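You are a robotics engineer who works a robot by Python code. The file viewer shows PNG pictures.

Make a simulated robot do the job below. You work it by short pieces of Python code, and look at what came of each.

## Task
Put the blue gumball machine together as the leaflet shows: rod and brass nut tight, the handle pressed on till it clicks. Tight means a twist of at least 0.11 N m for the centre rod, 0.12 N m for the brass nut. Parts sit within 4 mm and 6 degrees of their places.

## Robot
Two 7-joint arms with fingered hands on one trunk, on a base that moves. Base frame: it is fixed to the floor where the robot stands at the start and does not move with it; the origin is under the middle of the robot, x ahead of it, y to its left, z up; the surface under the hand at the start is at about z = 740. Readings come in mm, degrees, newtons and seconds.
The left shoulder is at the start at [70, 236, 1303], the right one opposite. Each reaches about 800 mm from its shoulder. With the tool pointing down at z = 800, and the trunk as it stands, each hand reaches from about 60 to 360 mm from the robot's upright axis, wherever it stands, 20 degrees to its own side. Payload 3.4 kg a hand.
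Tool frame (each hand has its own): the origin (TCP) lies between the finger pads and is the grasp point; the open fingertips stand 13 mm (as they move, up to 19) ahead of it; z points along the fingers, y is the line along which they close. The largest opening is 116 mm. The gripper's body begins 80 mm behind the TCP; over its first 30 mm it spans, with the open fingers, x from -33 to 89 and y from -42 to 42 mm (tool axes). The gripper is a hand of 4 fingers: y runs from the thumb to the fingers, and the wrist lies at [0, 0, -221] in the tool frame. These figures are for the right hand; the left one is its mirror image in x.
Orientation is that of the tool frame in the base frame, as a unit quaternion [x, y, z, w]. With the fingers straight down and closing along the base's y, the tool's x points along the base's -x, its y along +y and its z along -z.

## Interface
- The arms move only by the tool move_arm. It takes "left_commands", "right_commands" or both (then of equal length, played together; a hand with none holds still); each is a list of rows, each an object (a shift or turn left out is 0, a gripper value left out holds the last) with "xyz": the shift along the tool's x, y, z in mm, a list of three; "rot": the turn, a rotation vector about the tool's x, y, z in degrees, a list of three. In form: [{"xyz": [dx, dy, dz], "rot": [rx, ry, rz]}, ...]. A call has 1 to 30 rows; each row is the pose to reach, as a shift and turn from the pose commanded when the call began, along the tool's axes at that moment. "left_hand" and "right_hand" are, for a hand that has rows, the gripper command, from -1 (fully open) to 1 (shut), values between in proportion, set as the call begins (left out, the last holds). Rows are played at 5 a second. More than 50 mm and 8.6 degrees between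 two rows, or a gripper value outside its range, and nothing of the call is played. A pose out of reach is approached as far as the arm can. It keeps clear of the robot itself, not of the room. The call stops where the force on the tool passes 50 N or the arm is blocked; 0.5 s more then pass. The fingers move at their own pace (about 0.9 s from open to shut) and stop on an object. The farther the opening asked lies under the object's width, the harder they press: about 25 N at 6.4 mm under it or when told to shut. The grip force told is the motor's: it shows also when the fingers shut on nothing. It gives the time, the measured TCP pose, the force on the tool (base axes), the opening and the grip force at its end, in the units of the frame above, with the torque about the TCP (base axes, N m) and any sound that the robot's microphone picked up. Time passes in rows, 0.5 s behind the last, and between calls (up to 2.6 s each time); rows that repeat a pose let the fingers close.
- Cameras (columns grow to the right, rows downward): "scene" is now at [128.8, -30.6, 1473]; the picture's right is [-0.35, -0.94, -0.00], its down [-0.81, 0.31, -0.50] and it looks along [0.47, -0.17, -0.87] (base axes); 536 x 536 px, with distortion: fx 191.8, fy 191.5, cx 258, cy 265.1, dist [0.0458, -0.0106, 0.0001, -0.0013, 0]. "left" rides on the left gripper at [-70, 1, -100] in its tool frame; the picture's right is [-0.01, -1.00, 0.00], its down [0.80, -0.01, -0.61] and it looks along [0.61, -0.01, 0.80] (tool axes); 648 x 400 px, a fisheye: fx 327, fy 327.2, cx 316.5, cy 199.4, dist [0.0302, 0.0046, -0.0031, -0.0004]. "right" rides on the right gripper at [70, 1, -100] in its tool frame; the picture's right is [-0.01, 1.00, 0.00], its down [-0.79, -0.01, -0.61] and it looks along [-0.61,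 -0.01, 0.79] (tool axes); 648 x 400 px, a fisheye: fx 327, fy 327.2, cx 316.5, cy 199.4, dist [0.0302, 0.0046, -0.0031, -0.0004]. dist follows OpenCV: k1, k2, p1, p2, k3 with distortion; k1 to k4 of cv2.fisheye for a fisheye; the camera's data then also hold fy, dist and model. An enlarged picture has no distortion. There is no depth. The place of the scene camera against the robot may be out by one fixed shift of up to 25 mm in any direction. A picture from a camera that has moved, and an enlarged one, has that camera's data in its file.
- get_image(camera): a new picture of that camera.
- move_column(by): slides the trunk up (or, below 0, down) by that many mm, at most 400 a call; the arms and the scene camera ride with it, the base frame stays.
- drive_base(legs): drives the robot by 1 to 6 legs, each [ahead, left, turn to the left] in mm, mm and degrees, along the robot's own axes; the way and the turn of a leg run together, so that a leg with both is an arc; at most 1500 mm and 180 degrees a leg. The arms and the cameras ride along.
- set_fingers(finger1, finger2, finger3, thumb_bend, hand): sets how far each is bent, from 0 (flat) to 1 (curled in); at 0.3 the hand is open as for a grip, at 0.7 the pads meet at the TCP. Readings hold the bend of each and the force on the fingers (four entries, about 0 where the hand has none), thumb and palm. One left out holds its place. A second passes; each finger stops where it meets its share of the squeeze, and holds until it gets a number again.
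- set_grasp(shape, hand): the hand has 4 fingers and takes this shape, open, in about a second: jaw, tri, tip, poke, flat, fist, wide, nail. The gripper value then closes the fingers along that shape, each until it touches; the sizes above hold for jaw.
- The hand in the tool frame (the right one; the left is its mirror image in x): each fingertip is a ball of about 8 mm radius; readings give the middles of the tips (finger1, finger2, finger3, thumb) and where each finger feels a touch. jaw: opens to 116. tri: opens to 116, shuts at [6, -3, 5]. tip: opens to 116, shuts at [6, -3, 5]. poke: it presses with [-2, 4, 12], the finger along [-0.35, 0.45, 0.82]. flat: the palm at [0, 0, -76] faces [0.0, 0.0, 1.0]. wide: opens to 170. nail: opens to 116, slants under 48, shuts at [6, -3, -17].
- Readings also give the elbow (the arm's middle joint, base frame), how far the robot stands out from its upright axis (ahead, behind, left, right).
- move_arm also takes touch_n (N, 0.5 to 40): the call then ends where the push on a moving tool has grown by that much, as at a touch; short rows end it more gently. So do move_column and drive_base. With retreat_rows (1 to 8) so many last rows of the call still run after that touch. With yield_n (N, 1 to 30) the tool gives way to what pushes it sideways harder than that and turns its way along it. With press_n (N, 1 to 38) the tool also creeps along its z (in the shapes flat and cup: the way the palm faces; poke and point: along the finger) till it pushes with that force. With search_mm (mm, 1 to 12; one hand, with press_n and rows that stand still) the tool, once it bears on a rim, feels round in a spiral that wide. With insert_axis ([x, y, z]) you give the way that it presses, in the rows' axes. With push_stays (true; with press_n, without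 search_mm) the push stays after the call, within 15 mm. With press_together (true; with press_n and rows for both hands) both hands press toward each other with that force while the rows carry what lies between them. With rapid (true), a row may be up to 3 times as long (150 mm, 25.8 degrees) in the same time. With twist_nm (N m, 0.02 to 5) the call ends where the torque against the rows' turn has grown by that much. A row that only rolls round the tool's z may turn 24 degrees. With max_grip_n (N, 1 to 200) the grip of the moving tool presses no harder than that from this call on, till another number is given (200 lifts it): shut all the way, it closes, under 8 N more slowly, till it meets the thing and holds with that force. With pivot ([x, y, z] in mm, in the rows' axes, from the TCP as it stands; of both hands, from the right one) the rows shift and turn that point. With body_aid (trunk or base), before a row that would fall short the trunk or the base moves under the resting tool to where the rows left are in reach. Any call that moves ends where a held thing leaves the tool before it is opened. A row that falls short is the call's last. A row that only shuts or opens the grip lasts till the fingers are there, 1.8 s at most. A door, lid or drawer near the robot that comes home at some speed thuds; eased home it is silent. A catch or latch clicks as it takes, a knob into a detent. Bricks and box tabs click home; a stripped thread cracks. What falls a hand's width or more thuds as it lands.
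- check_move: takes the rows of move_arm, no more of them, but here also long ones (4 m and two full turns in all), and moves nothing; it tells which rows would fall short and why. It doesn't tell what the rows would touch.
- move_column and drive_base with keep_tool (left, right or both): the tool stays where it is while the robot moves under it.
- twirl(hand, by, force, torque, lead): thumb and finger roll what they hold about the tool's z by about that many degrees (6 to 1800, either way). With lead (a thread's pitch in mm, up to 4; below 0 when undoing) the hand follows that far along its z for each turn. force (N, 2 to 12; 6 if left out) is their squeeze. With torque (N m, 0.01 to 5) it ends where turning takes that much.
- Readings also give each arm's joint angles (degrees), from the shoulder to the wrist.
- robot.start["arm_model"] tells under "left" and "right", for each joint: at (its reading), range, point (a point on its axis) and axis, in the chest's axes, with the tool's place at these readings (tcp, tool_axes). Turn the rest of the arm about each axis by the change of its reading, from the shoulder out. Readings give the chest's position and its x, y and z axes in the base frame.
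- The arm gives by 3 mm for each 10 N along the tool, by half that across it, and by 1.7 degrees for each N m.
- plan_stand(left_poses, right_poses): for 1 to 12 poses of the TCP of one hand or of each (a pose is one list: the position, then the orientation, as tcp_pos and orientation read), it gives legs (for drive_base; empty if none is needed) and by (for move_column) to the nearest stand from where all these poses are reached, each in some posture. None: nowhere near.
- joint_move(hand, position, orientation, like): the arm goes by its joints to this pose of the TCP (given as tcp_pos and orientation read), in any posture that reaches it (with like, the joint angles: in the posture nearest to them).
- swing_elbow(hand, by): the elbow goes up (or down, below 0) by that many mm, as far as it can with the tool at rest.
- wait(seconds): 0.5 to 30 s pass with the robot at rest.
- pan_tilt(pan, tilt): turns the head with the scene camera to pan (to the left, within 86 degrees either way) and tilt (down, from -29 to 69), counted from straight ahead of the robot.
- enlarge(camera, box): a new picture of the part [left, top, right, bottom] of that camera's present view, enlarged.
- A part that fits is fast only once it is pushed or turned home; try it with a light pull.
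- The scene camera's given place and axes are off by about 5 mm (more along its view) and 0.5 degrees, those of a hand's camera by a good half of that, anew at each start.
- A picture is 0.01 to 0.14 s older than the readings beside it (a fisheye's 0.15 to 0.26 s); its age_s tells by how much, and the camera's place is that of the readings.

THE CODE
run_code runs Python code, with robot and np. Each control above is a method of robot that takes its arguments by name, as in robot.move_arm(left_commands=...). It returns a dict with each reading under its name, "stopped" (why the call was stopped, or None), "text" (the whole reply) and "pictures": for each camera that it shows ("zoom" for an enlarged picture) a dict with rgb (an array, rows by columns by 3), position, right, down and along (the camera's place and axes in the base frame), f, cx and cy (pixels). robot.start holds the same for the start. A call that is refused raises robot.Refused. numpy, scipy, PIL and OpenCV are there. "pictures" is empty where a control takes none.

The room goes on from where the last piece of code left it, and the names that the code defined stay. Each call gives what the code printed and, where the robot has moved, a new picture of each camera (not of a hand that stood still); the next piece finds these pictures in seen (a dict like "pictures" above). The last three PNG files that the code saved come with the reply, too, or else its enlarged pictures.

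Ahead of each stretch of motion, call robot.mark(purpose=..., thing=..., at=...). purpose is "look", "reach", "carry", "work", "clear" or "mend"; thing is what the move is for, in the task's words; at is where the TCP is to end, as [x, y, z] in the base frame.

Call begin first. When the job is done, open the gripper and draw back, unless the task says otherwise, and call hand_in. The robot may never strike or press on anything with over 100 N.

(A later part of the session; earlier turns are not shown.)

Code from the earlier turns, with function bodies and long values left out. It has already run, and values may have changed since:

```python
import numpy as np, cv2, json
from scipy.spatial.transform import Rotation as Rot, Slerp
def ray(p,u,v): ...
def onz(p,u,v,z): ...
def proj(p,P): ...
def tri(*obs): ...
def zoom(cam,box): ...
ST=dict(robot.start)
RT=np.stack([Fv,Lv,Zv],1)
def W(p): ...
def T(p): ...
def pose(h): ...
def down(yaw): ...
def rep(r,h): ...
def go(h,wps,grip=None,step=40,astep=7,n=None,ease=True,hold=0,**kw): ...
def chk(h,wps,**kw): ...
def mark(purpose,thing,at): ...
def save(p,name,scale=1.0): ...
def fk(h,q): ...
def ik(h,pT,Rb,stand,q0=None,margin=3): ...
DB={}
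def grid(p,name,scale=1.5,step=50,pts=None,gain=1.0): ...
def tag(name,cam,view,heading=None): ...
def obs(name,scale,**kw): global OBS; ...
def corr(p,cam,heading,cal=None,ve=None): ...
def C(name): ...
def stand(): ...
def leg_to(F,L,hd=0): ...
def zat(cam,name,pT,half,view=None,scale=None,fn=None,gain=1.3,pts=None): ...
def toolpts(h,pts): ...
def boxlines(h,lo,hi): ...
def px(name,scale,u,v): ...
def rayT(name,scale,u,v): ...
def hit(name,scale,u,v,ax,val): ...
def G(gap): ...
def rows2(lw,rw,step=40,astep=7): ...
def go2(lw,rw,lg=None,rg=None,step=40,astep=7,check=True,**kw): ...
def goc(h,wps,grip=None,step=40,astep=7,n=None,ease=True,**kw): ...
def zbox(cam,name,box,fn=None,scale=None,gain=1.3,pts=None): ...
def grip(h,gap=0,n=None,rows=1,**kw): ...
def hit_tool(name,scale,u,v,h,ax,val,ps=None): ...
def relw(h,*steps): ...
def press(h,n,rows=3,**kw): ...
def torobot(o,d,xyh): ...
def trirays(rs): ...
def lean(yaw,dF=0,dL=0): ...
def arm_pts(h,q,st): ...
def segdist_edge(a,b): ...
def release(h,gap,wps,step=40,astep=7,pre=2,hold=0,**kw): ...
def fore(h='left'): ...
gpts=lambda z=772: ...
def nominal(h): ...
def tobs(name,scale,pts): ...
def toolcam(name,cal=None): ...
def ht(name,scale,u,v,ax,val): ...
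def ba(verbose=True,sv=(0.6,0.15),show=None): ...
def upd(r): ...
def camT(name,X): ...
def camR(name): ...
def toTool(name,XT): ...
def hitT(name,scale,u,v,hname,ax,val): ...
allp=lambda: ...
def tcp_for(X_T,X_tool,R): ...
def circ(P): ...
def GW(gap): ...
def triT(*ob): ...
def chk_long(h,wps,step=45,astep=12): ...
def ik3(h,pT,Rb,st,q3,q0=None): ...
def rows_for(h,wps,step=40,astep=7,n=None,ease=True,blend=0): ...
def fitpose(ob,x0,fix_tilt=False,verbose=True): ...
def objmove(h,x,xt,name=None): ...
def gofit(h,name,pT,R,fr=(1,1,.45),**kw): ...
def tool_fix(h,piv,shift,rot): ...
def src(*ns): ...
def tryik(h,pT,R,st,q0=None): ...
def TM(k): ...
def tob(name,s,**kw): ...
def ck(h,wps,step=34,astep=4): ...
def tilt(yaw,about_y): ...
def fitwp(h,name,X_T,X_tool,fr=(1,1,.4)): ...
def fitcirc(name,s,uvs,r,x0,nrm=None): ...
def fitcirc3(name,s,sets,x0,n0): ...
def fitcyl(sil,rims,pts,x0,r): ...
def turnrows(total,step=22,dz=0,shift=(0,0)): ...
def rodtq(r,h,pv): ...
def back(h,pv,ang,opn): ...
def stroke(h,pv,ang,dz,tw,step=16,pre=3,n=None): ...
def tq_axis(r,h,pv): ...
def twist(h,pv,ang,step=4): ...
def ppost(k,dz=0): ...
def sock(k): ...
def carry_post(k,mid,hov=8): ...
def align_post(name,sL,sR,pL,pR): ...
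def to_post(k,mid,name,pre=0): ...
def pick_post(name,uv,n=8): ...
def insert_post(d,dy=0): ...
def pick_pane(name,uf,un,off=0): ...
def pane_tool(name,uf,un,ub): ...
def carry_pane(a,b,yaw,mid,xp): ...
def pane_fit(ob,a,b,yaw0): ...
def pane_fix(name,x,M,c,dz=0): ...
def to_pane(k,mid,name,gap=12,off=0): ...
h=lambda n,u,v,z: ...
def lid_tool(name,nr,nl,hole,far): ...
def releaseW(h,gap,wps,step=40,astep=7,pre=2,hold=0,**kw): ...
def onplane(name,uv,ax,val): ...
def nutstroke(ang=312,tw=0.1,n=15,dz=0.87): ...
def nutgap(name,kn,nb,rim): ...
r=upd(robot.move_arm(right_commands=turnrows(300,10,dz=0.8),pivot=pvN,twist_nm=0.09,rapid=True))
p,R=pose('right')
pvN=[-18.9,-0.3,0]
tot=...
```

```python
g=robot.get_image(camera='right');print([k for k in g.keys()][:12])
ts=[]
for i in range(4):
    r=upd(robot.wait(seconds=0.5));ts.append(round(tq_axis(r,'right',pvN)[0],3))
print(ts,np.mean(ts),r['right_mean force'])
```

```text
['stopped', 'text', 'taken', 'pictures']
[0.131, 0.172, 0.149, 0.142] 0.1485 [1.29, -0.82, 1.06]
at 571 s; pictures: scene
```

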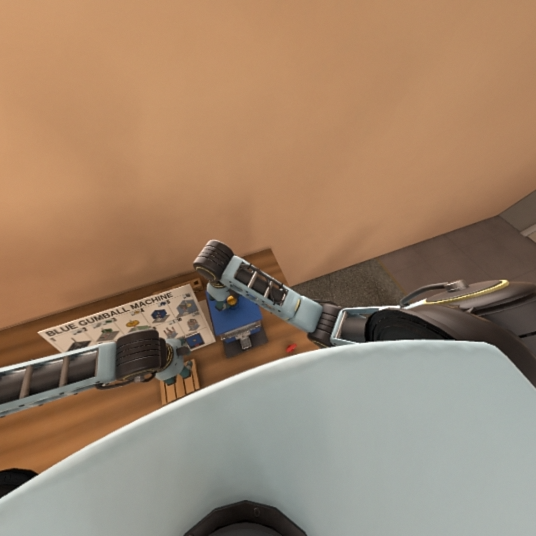

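```python
t_,F_=twist('right',pvN,9);ts=[round(t_,3)]
for i in range(2):
    r=upd(robot.wait(seconds=0.5));ts.append(round(tq_axis(r,'right',pvN)[0],3))
print(ts,np.mean(ts),r['right_mean force'],r['right_joint angles'],r['right_touch'])
zbox('right','r125_a',[240,140,400,300],fn='/tmp/a.png')
zat('scene','s125_h',[383,-373,755],16,fn='/tmp/b.png')
```

```text
t 573.9 torque 0.158 F [1.89 0.47 1.25] ff [0.0, 16.1, 16.8, 0.0, 0.0, 0.0] None []
[0.158, 0.115, 0.099] 0.124 [0.34, 0.45, 0.83] [9.7, -1.1, -40.4, 106.1, 6.3, -114.0, 114.2] [None, [-18.5, 14.6, 5.1], [-19.5, -14.4, 4.6], None]
at 578 s; pictures: scene, right, a.png, b.png
```

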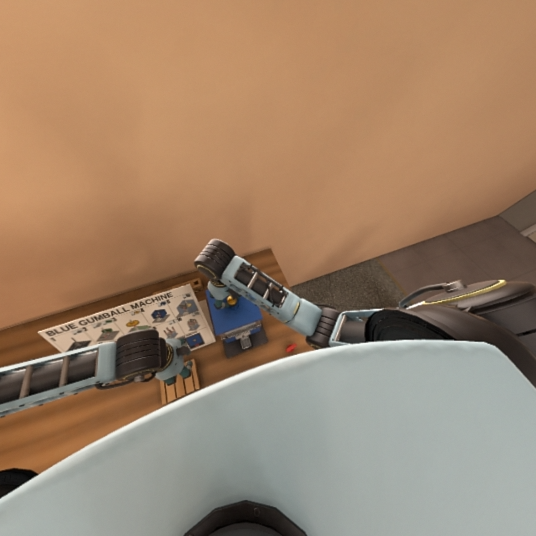

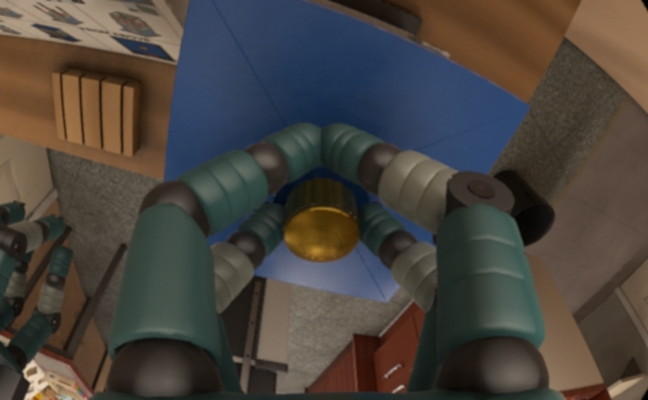

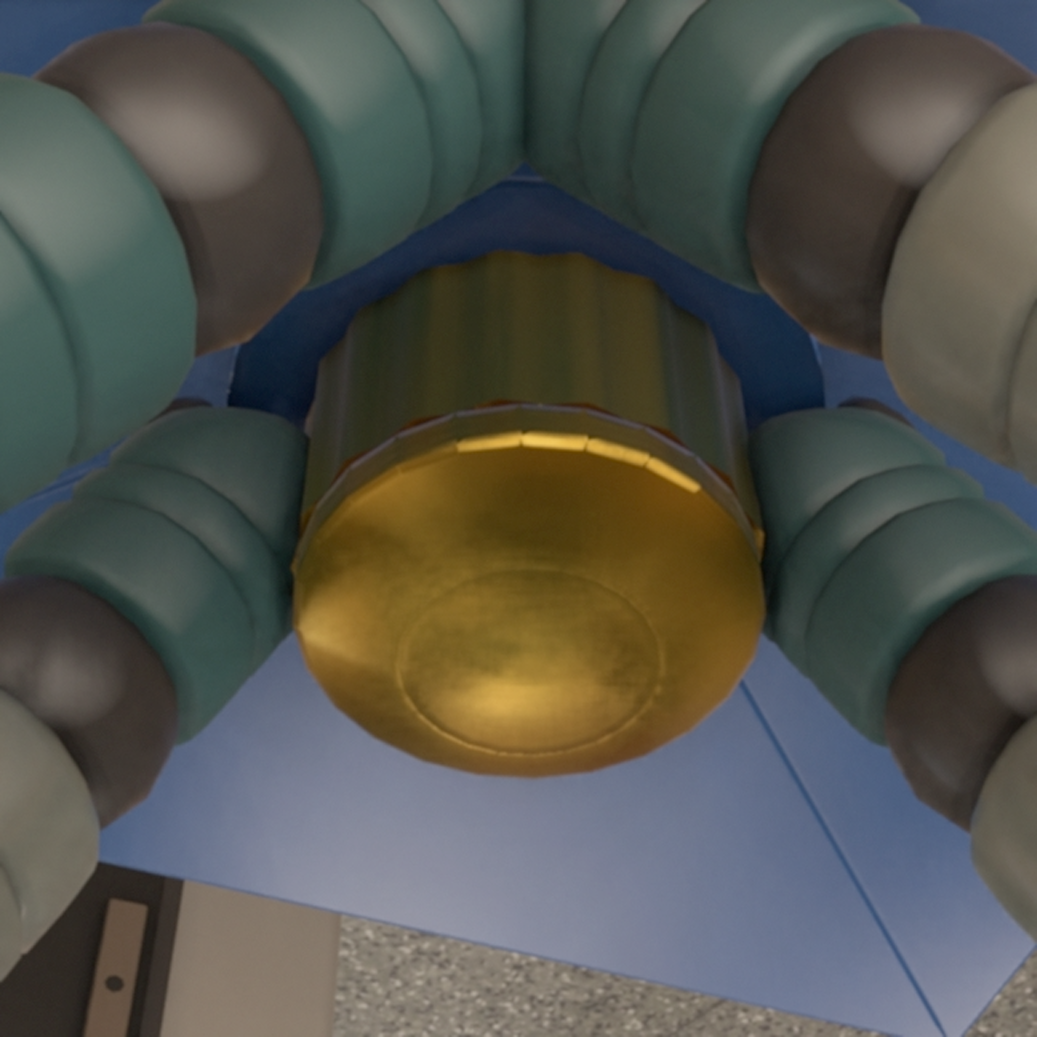

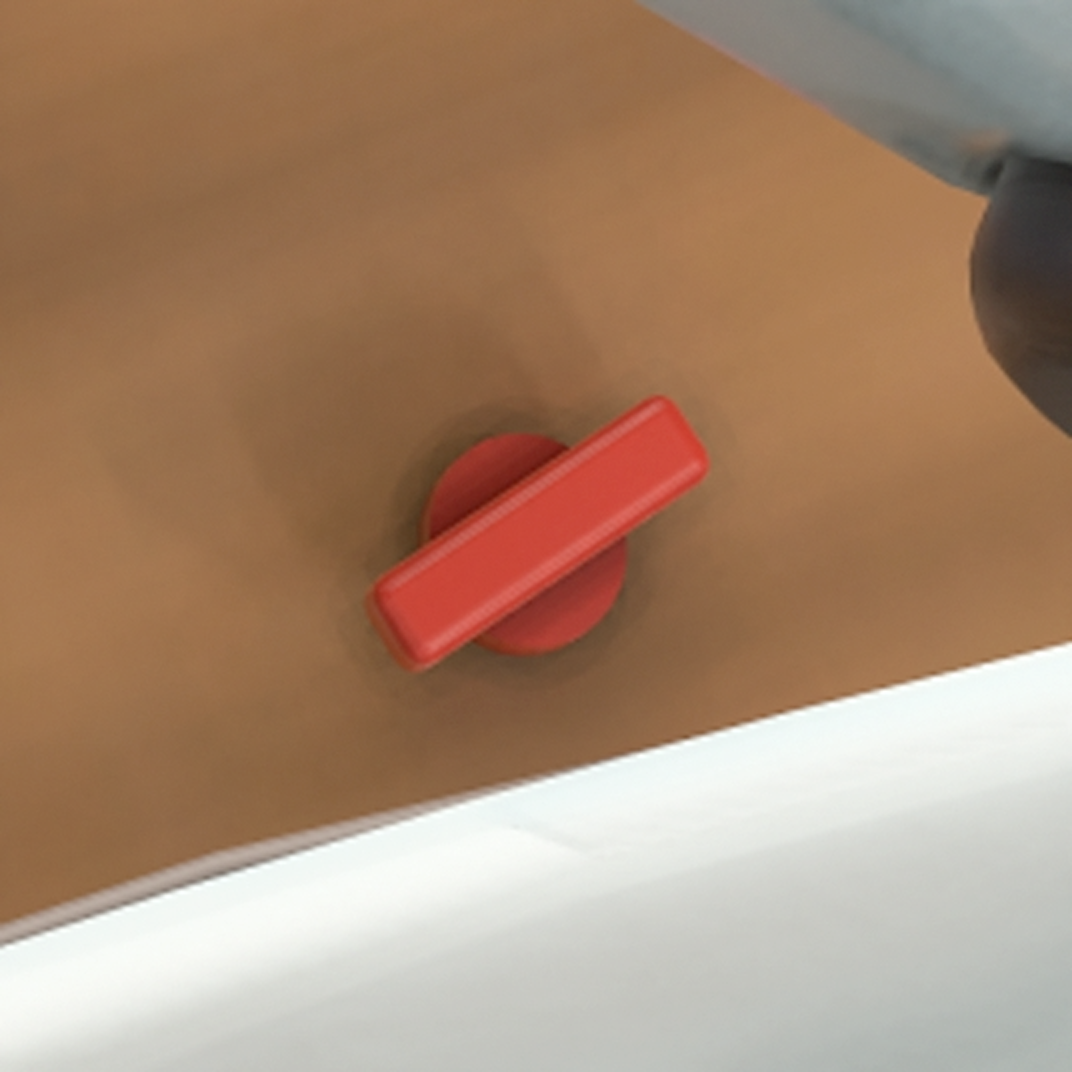

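```python
r=upd(robot.move_arm(right_commands=[{'xyz':[0,0,0]}]*2,right_hand=1.0,max_grip_n=24));rep(r,'right')
t_,F_=twist('right',pvN,9);ts=[round(t_,3)]
for i in range(2):
    r=upd(robot.wait(seconds=0.5));ts.append(round(tq_axis(r,'right',pvN)[0],3))
print(ts,np.mean(ts),r['right_mean force'],r['right_joint angles'],r['right_touch'])
zbox('right','r126_a',[240,140,400,300],fn='/tmp/a.png')
```

```text
[right] t=585.6 stop=None T=[ 574.85 -204.77 1013.5 ] yaw=-161.6 zax=[-0.006, 0.004, -1.0] F=[ 0.55 -0.32  1.3 ] tq=[-0.01  0.05  0.15] gap=13.1 gf=24.3 ff=[0.0, 22.7, 23.7, 0.0, 0.0, 0.0] q=[9.7, -1.1, -40.4, 106.1, 6.3, -114.0, 114.2]
    right joints allow a turn about the tool's z of: [30.0, -330.0] | stops so far: 2
t 587.3 torque 0.191 F [ 0.88 -0.88  1.12] ff [0.1, 24.5, 23.3, 0.0, 0.0, 0.0] None []
[0.191, 0.213, 0.193] 0.19899999999999998 [0.44, -1.54, 1.28] [8.0, -2.8, -38.5, 106.3, 3.5, -114.3, 120.5] [None, [-17.7, 15.0, 5.0], [-18.9, -15.3, 4.6], None]
at 590 s; pictures: scene, right, a.png
```

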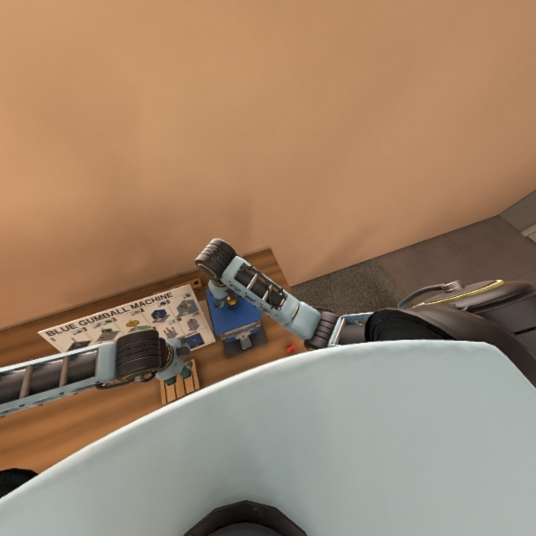

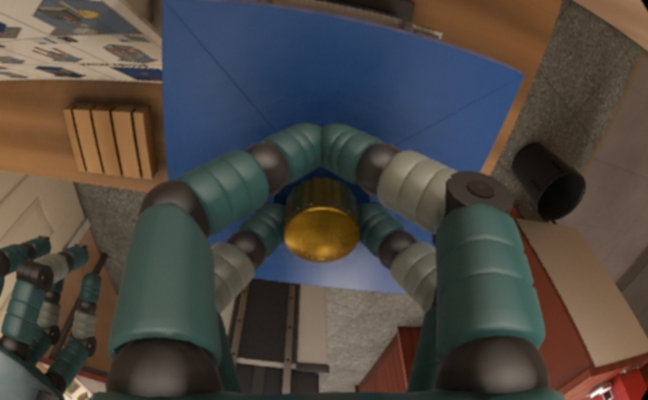

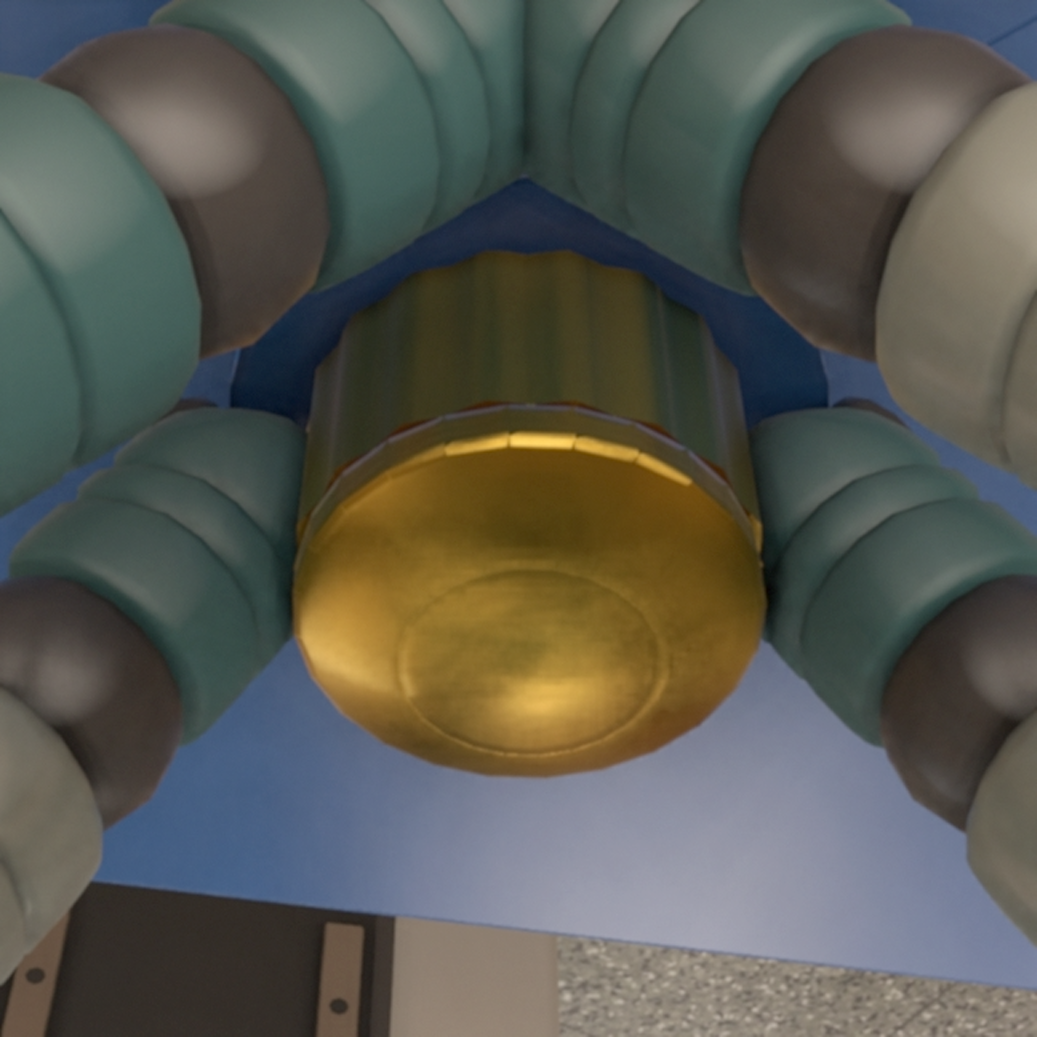

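```python
print('shaft tip',triT(('l104_s',1.6,(397,636)),('s104_a',2,(655,932))),'root',triT(('l104_s',1.6,(540,634)),('s104_a',2,(649,906))))
print('tip, 3 views',triT(('l104_s',1.6,(397,636)),('s108_b',2,(48,1018)),('l102_b',1.6,(334,468))))
for uv in [(470,577),(470,694)]: print(hit('l104_s',1.6,*uv,1,-209).round(1))
# handle heights, from the left camera's side view
print('bar end bottom/top',[hit('l104_h',1.6,*uv,1,-349.3).round(1) for uv in[(478,447),(458,580)]])
print('hub near edge bottom',hit('l104_h',1.6,540,382,1,-359).round(1),'hub side bottom/top',[hit('l104_h',1.6,*uv,1,-372.5).round(1) for uv in[(662,442),(653,555)]])
print(DB.keys().__len__(), [k for k in DB if 'hand' in k])
def RH(side,yaw=-0.84):
    """tool level, pointing along +F; camera on the right (side -1) or left (+1)"""
    z=np.array([np.cos(np.radians(yaw)),np.sin(np.radians(yaw)),0]);x=side*np.array([-z[1],z[0],0]);y=np.cross(z,x)
    return Rot.from_matrix(RT@np.stack([x,y,z],1))
print(np.allclose(W([1,0,0]),RT@[1,0,0]))
for st in [(224.6,-185.6,1290,-0.1),(224.6,-185.6,1230,-0.1),(100,-185.6,1290,-0.1)]:
    for side,yw in((-1,100.6),(1,-79.4)):
        q=tryik('right',[382.6,-372.5,765],down(yw),st,[20,30,-70,90,40,-60,-100 if side<0 else 60])
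        q=tryik('right',[440,-210,822],RH(side),st,q)
        q=tryik('right',[466,-210,822],RH(side),st,q);print()
```

```text
shaft tip (array([ 472.3, -208.7,  820.5]), [0.7, 0.7]) root (array([ 481.6, -209.3,  819.8]), [0.6, 0.6])
tip, 3 views (array([ 471.8, -208.4,  820.9]), [0.4, 0.9, 0.7])
[ 477.3 -209.   815.5]
[ 476.6 -209.   824.7]
bar end bottom/top [array([ 378.9, -349.3,  753.2]), array([ 378.9, -349.3,  767.3])]
hub near edge bottom [ 382.9 -359.   740.6] hub side bottom/top [array([ 395. , -372.5,  740. ]), array([ 395.4, -372.5,  752.7])]
313 ['r0_handle', 'r1_handle', 's1_hand', 's1_lhand', 'r2_handle', 'r51_handle']
True
[225.0, -186.0, 1290.0, -0.0] err 0.0 q [12.0, 58.0, -85.0, 124.0, 18.0, -68.0, -110.0] elbow [328.0, -638.0, 1127.0] d 321.0
[225.0, -186.0, 1290.0, -0.0] err 0.0 q [9.0, 5.0, -120.0, 64.0, -68.0, -112.0, -52.0] elbow [319.0, -418.0, 1017.0] d 520.0
[225.0, -186.0, 1290.0, -0.0] err 0.0 q [11.0, 6.0, -119.0, 65.0, -67.0, -110.0, -53.0] elbow [333.0, -422.0, 1019.0] d 517.0

[225.0, -186.0, 1290.0, -0.0] err 0.0 q [7.0, 58.0, -80.0, 124.0, 17.0, -68.0, 67.0] elbow [318.0, -637.0, 1124.0] d 321.0
[225.0, -186.0, 1290.0, -0.0] err 0.0 q [8.0, 5.0, -119.0, 64.0, -69.0, -111.0, 127.0] elbow [317.0, -420.0, 1017.0] d 520.0
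[225.0, -186.0, 1290.0, -0.0] err 0.0 q [11.0, 6.0, -117.0, 65.0, -68.0, -109.0, 127.0] elbow [330.0, -423.0, 1018.0] d 517.0

[225.0, -186.0, 1230.0, -0.0] err 0.0 q [13.0, 64.0, -83.0, 137.0, 21.0, -75.0, -110.0] elbow [328.0, -654.0, 1091.0] d 265.0
[225.0, -186.0, 1230.0, -0.0] err 0.0 q [9.0, 13.0, -115.0, 84.0, -78.0, -112.0, -67.0] elbow [323.0, -458.0, 960.0] d 466.0
[225.0, -186.0, 1230.0, -0.0] err 0.0 q [12.0, 14.0, -113.0, 85.0, -76.0, -109.0, -67.0] elbow [336.0, -462.0, 962.0] d 463.0

[225.0, -186.0, 1230.0, -0.0] err 0.0 q [9.0, 64.0, -79.0, 137.0, 20.0, -76.0, 69.0] elbow [320.0, -653.0, 1088.0] d 265.0
[225.0, -186.0, 1230.0, -0.0] err 0.0 q [9.0, 13.0, -115.0, 84.0, -78.0, -112.0, 113.0] elbow [323.0, -458.0, 960.0] d 467.0
[225.0, -186.0, 1230.0, -0.0] err 0.0 q [12.0, 14.0, -113.0, 85.0, -76.0, -109.0, 113.0] elbow [336.0, -461.0, 962.0] d 463.0

[100.0, -186.0, 1290.0, -0.0] err 0.0 q [25.0, 51.0, -78.0, 111.0, 37.0, -69.0, -125.0] elbow [253.0, -615.0, 1118.0] d 376.0
[100.0, -186.0, 1290.0, -0.0] err 0.0 q [24.0, 5.0, -120.0, 65.0, -56.0, -103.0, -50.0] elbow [266.0, -420.0, 1034.0] d 517.0
[100.0, -186.0, 1290.0, -0.0] err 0.0 q [26.0, 5.0, -118.0, 64.0, -54.0, -100.0, -49.0] elbow [276.0, -420.0, 1038.0] d 521.0

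[100.0, -186.0, 1290.0, -0.0] err 0.0 q [21.0, 50.0, -73.0, 111.0, 36.0, -70.0, 53.0] elbow [244.0, -614.0, 1111.0] d 376.0
[100.0, -186.0, 1290.0, -0.0] err 0.0 q [23.0, 6.0, -117.0, 65.0, -58.0, -101.0, 130.0] elbow [261.0, -423.0, 1032.0] d 518.0
[100.0, -186.0, 1290.0, -0.0] err 0.0 q [25.0, 6.0, -116.0, 64.0, -57.0, -98.0, 130.0] elbow [271.0, -422.0, 1036.0] d 521.0
at 590 s; pictures: none, as the robot has not moved
```

```python
def onpl(name,uv,ax,val,s=1.6):
    o,d=ray(toolcam(name),*px('',s,*uv));return (o+d*(val-o[ax])/d[ax]).round(1)
# finger outline in the plane of the near pair (left hand pinching a pane, l97_g)
for nm,uv in dict(tip=(462,365),dip=(400,410),pip_cap=(215,445),dipR=(620,410),pipR=(808,490),out1=(800,430),out2=(870,460),out3=(640,362),out4=(690,376)).items():
    print(nm,onpl('l97_g',uv,0,-19),onpl('l97_g',uv,0,-29))
# chute wall tops
print('chute front left top',triT(('l104_s',1.6,(12,62)),('s104_a',2,(645,1068))) )
print('chute front left top',triT(('l104_s',1.6,(12,62)),('l102_b',1.6,(155,300))) )
print('chute front right top',triT(('l104_s',1.6,(14,318)),('l102_b',1.6,(176,540))) )
for uv in[(12,62),(300,64),(590,66)]: print(hit('l104_s',1.6,*uv,1,-190.5).round(1))
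zat('right','r126_lh',T(pose('left')[0])+[0,0,35],70,fn='/tmp/a.png')
zat('scene','s126_c',[460,-210,780],16,fn='/tmp/b.png')
```

```text
tip [-19.    9.8   7.8] [-29.    8.3 -14.6]
dip [-19.   18.9  -9.4] [-29.   15.6 -28.3]
pip_cap [-19.   44.6 -20.2] [-29.   36.  -36.9]
dipR [-19.  -16.3  -9.5] [-29.  -12.5 -28.3]
pipR [-19.  -38.1 -31.9] [-29.  -29.8 -46.2]
out1 [-19.  -42.9 -15.9] [-29.  -33.6 -33.5]
out2 [-19.  -49.7 -24.5] [-29.  -39.1 -40.3]
out3 [-19.  -22.7   9.1] [-29.  -17.6 -13.6]
out4 [-19.  -30.5   3.2] [-29.  -23.8 -18.3]
chute front left top (array([ 443.2, -192.9,  781.2]), [0.1, 0.1])
chute front left top (array([ 443.2, -193.2,  781. ]), [0.1, 0.1])
chute front right top (array([ 443.1, -226.8,  780.9]), [0.1, 0.1])
[ 443.2 -190.5  783.1]
[ 465.6 -190.5  783.3]
[ 488.1 -190.5  783.5]
at 594 s; pictures: a.png, b.png
```

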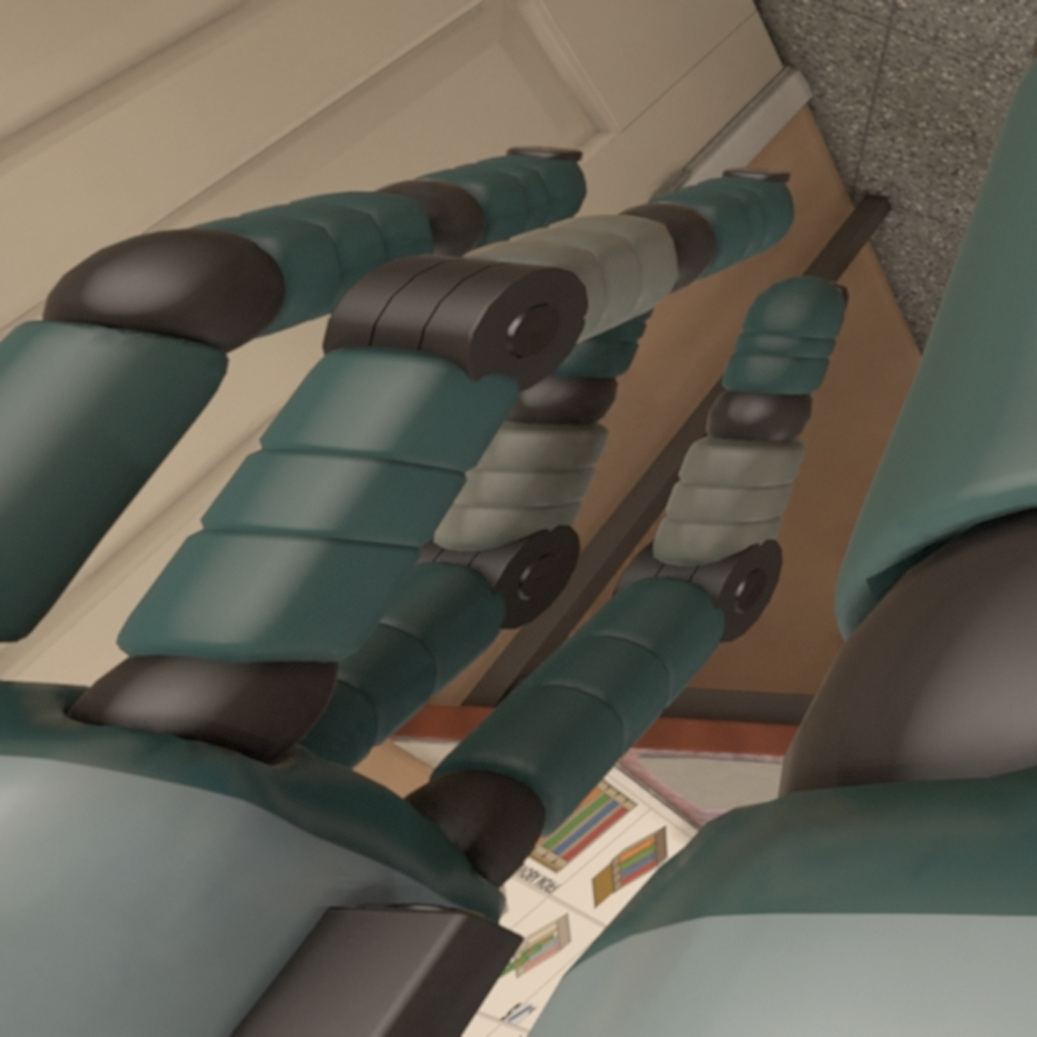

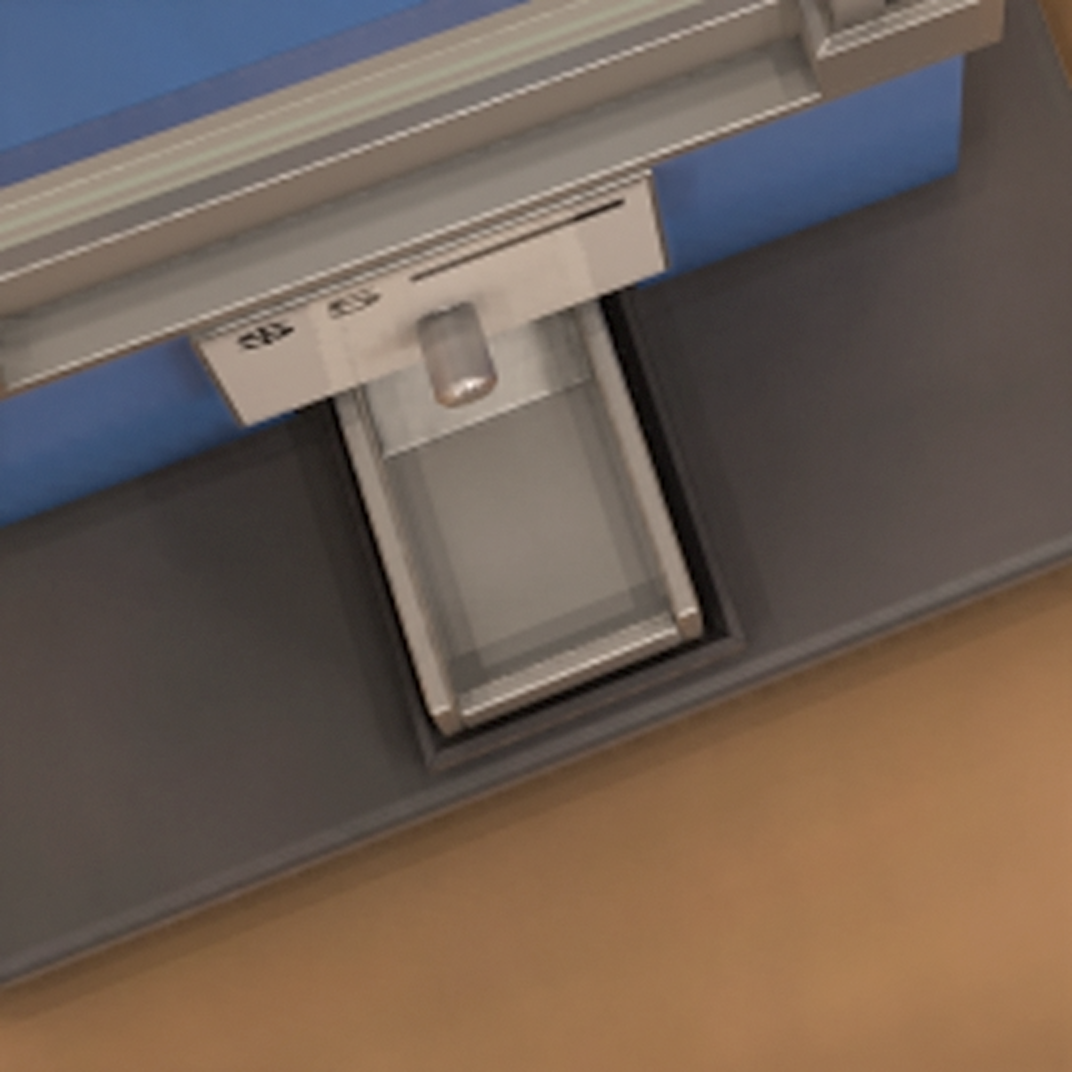

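```python
def P7(pT,R): return [float(v) for v in np.r_[W(pT),R.as_quat()]]
Rp=down(-79.4);Rh=RH(1)
mid=Rp*Rot.from_rotvec((Rp.inv()*Rh).as_rotvec()*.5)
ps=robot.plan_stand(right_poses=[P7([382.6,-372.5,766],Rp),P7([400,-300,830],mid),P7([425,-209,820.5],Rh),P7([460,-209,820.5],Rh)]);print(ps['text'])
print(np.degrees((Rp.inv()*Rh).as_rotvec()).round(1))
```

```text
legs: [[-75.0, 0.0, 0.0]]
by: -200.0
[-89.7  -9.    9. ]
at 596 s; pictures: scene
```

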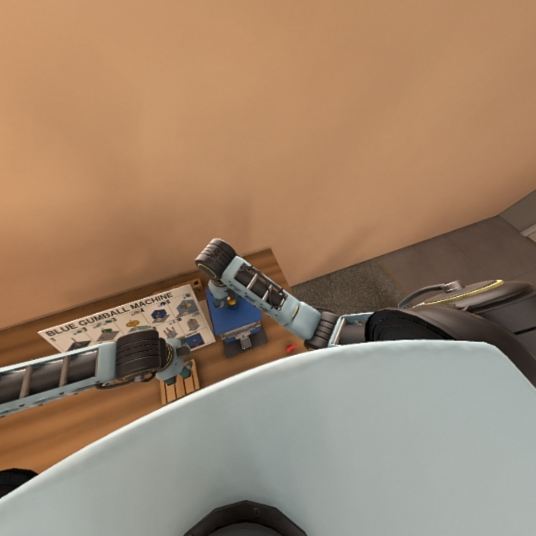

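```python
for b,dz in [(110,120),(110,170),(150,120),(150,170),(190,130)]:
    o=np.array([b,0,dz])
    ps=robot.plan_stand(right_poses=[P7(o+[382.6,-372.5,766],Rp),P7(o+[400,-300,830],mid),P7(o+[415,-209,820.5],Rh),P7(o+[462,-209,820.5],Rh)])
    print(b,dz,ps['text'].replace('\n',' '))
    st=(224.6-b,-185.6,1404-dz,-0.1)
    q=tryik('right',[382.6,-372.5,765],Rp,st,[20,30,-70,90,40,-60,60]);q=tryik('right',[440,-210,822],Rh,st,q)
```

```text
110 120 legs: [] by: -100.0
[115.0, -186.0, 1284.0, -0.0] err 0.0 q [19.0, 52.0, -74.0, 114.0, 34.0, -71.0, 55.0] elbow [252.0, -619.0, 1109.0] d 363.0
[115.0, -186.0, 1284.0, -0.0] err 0.0 q [21.0, 7.0, -117.0, 68.0, -60.0, -103.0, 128.0] elbow [270.0, -428.0, 1025.0] d 511.0
110 170 legs: [] by: 0.0
[115.0, -186.0, 1234.0, -0.0] err 0.0 q [21.0, 56.0, -71.0, 124.0, 38.0, -77.0, 57.0] elbow [253.0, -633.0, 1077.0] d 323.0
[115.0, -186.0, 1234.0, -0.0] err 0.0 q [24.0, 13.0, -114.0, 85.0, -64.0, -105.0, 118.0] elbow [282.0, -458.0, 982.0] d 466.0
150 120 legs: [] by: -100.0
[75.0, -186.0, 1284.0, -0.0] err 0.0 q [24.0, 49.0, -72.0, 108.0, 39.0, -71.0, 50.0] elbow [230.0, -608.0, 1105.0] d 386.0
[75.0, -186.0, 1284.0, -0.0] err 0.0 q [26.0, 6.0, -117.0, 66.0, -56.0, -99.0, 129.0] elbow [249.0, -426.0, 1032.0] d 515.0
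150 170 legs: [[0.0, 75.0, 0.0]] by: 0.0
[75.0, -186.0, 1234.0, -0.0] err 0.0 q [25.0, 53.0, -69.0, 118.0, 42.0, -78.0, 52.0] elbow [231.0, -623.0, 1072.0] d 349.0
[75.0, -186.0, 1234.0, -0.0] err 0.0 q [28.0, 13.0, -113.0, 83.0, -60.0, -101.0, 119.0] elbow [261.0, -457.0, 990.0] d 471.0
190 130 legs: [] by: -100.0
[35.0, -186.0, 1274.0, -0.0] err 0.0 q [28.0, 46.0, -70.0, 103.0, 43.0, -73.0, 46.0] elbow [208.0, -598.0, 1094.0] d 405.0
[35.0, -186.0, 1274.0, -0.0] err 0.0 q [30.0, 7.0, -115.0, 67.0, -54.0, -96.0, 129.0] elbow [229.0, -428.0, 1031.0] d 514.0
at 602 s; pictures: scene
```

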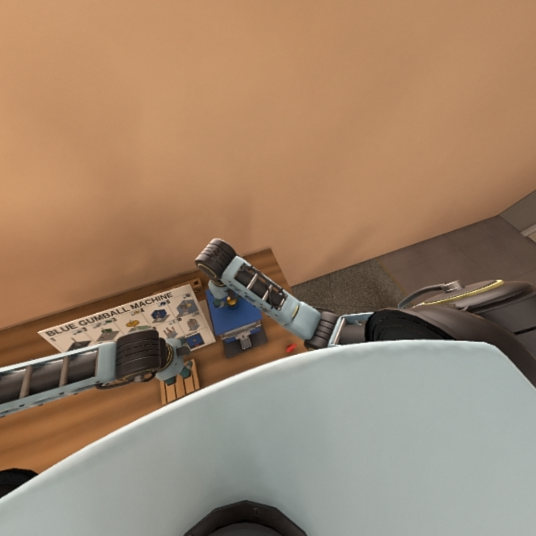

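```python
for b,l_,dz in [(120,0,190),(120,70,170),(120,70,195),(150,90,180),(120,110,180)]:
    o=np.array([b,-l_,dz])
    ps=robot.plan_stand(right_poses=[P7(o+[382.6,-372.5,766],Rp),P7(o+[400,-300,830],mid),P7(o+[400,-209,820.5],Rh),P7(o+[465,-209,820.5],Rh)])
    print(b,l_,dz,ps['text'].replace('\n',' '))
    st=(224.6-b,-185.6+l_,1404-dz,-0.1)
    q=tryik('right',[382.6,-372.5,765],Rp,st,[20,30,-70,90,40,-60,60]);q=tryik('right',[440,-210,822],Rh,st,q)
    q=tryik('right',[440,-210,822],Rh,st,[-20,20,-60,85,-30,-60,110])
```

```text
120 0 190 legs: [] by: 0.0
[105.0, -186.0, 1214.0, -0.0] err 0.0 q [23.0, 57.0, -69.0, 126.0, 41.0, -80.0, 56.0] elbow [248.0, -635.0, 1062.0] d 315.0
[105.0, -186.0, 1214.0, -0.0] err 0.0 q [26.0, 15.0, -113.0, 90.0, -63.0, -105.0, 114.0] elbow [281.0, -467.0, 967.0] d 449.0
[105.0, -186.0, 1214.0, -0.0] err 0.0 q [-2.0, 18.0, -80.0, 90.0, -92.0, -81.0, 109.0] elbow [168.0, -480.0, 946.0] d 449.0
120 70 170 legs: [] by: 0.0
[105.0, -116.0, 1234.0, -0.0] err 0.0 q [21.0, 69.0, -68.0, 123.0, 45.0, -67.0, 48.0] elbow [225.0, -595.0, 1122.0] d 327.0
[105.0, -116.0, 1234.0, -0.0] err 0.0 q [21.0, 28.0, -108.0, 93.0, -71.0, -99.0, 120.0] elbow [254.0, -455.0, 995.0] d 439.0
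[105.0, -116.0, 1234.0, -0.0] err 0.0 q [-4.0, 29.0, -77.0, 93.0, -93.0, -79.0, 117.0] elbow [160.0, -459.0, 982.0] d 439.0
120 70 195 legs: [] by: 0.0
[105.0, -116.0, 1209.0, -0.0] err 0.0 q [22.0, 71.0, -67.0, 127.0, 47.0, -70.0, 49.0] elbow [223.0, -601.0, 1110.0] d 308.0
[105.0, -116.0, 1209.0, -0.0] err 0.0 q [21.0, 31.0, -107.0, 100.0, -73.0, -99.0, 115.0] elbow [253.0, -468.0, 975.0] d 416.0
[105.0, -116.0, 1209.0, -0.0] err 0.0 q [-6.0, 31.0, -75.0, 100.0, -93.0, -78.0, 113.0] elbow [153.0, -469.0, 962.0] d 416.0
150 90 180 legs: [] by: 0.0
[75.0, -96.0, 1224.0, -0.0] err 0.0 q [23.0, 69.0, -66.0, 119.0, 51.0, -68.0, 42.0] elbow [200.0, -577.0, 1119.0] d 342.0
[75.0, -96.0, 1224.0, -0.0] err 0.0 q [23.0, 33.0, -105.0, 96.0, -71.0, -95.0, 120.0] elbow [231.0, -456.0, 997.0] d 428.0
[75.0, -96.0, 1224.0, -0.0] err 0.0 q [-3.0, 33.0, -73.0, 96.0, -90.0, -75.0, 117.0] elbow [137.0, -454.0, 979.0] d 428.0
120 110 180 legs: [] by: 0.0
[105.0, -76.0, 1224.0, -0.0] err 0.0 q [21.0, 77.0, -68.0, 124.0, 50.0, -62.0, 44.0] elbow [213.0, -570.0, 1145.0] d 324.0
[105.0, -76.0, 1224.0, -0.0] err 0.0 q [19.0, 37.0, -105.0, 99.0, -75.0, -96.0, 121.0] elbow [240.0, -453.0, 1000.0] d 418.0
[105.0, -76.0, 1224.0, -0.0] err 0.0 q [-7.0, 37.0, -73.0, 99.0, -93.0, -77.0, 119.0] elbow [151.0, -452.0, 990.0] d 418.0
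at 610 s; pictures: scene
```

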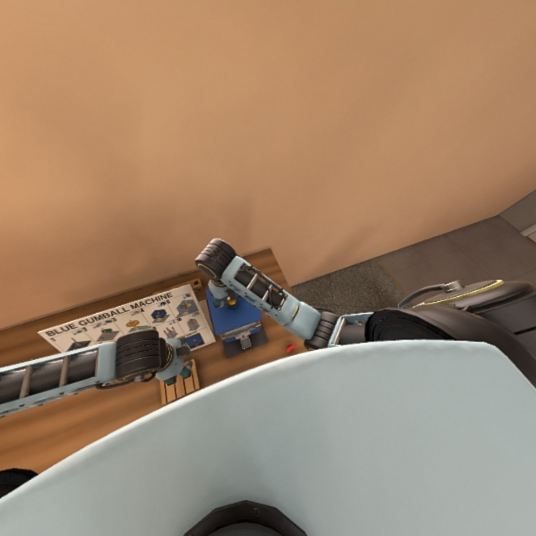

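```python
p0,R0=pose('right');pt=T(p0)
mark('reach','handle',W([382.6,-372.5,766]))
wps=[(W(pt+[0,0,28]),R0),(W([560,-290,1050]),down(-146)),(W([525,-380,1027]),down(-106)),(W([502.6,-422.5,995]),Rp)]
r=releaseW('right',38,wps,step=36,astep=8,pre=2)
if not r['stopped']:
    r=upd(robot.drive_base(legs=[leg_to(104.6,-135.6,-0.1)]));rep(r,'right');rep(r,'left');print(stand())
    pt=T(pose('right')[0]);assert abs(pt[0]-382)<25 and not r['stopped']
    r=upd(robot.move_column(by=-180));rep(r,'right');rep(r,'left');print(stand())
zbox('right','r127_a',[170,20,470,320],fn='/tmp/a.png')
zat('scene','s127_a',[520,-230,860],60,fn='/tmp/b.png')
```

```text
[right] t=615.6 stop=None T=[ 500.56 -424.68  992.  ] yaw=-79.8 zax=[0.001, 0.006, -1.0] F=[-1.3   0.03  0.1 ] tq=[ 0.01  0.01 -0.01] gap=37.6 gf=0.1 ff=[0.0, 0.0, 0.1, 0.0, 0.0, 0.0] q=[23.3, 71.1, -64.3, 133.9, 49.0, -76.1, 53.0]
    right joints allow a turn about the tool's z of: [190.0, -230.0] | stops so far: 2
[right] t=617.8 stop=None T=[ 379.6 -374.6  993.4] yaw=-79.8 zax=[0.001, 0.006, -1.0] F=[ 0.52 -0.23 -0.5 ] tq=[-0.01  0.01  0.03] gap=37.6 gf=0.1 ff=[0.1, 0.0, 0.0, 0.0, 0.0, 0.1] q=[23.3, 71.2, -64.2, 134.0, 49.0, -76.2, 53.0]
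    stops so far: 2
[left] t=617.8 stop=None T=[330.55  17.14 983.9 ] yaw=90.3 zax=[0.001, 0.002, -1.0] F=[-0.22  0.56 -0.1 ] tq=[-0.02  0.02  0.04] gap=13.9 gf=0.1 ff=[0.0, 0.0, 0.1, 0.0, 0.0, 0.0] q=[59.1, 55.2, -110.3, 137.4, -137.3, 75.4, 92.3]
    stops so far: 2
[ 101.61 -138.12 1403.1    -0.1 ]
[right] t=620.5 stop=None T=[ 380.49 -375.22  814.1 ] yaw=-79.8 zax=[0.001, 0.006, -1.0] F=[ 0.01  1.08 -0.3 ] tq=[0.   0.02 0.  ] gap=37.6 gf=0.1 ff=[0.0, 0.1, 0.0, 0.0, 0.0, 0.0] q=[23.6, 71.2, -64.3, 134.2, 49.1, -76.3, 53.1]
    stops so far: 2
[left] t=620.5 stop=None T=[330.17  16.46 804.1 ] yaw=90.3 zax=[0.002, -0.001, -1.0] F=[ 0.55 -0.32  0.1 ] tq=[ 0.01 -0.04  0.  ] gap=13.9 gf=0.1 ff=[0.1, 0.0, 0.0, 0.0, 0.0, 0.1] q=[59.2, 55.3, -110.2, 137.5, -137.2, 75.4, 92.3]
    stops so far: 2
[ 101.61 -138.12 1221.7    -0.1 ]
at 621 s; pictures: scene, right, left, a.png, b.png
```

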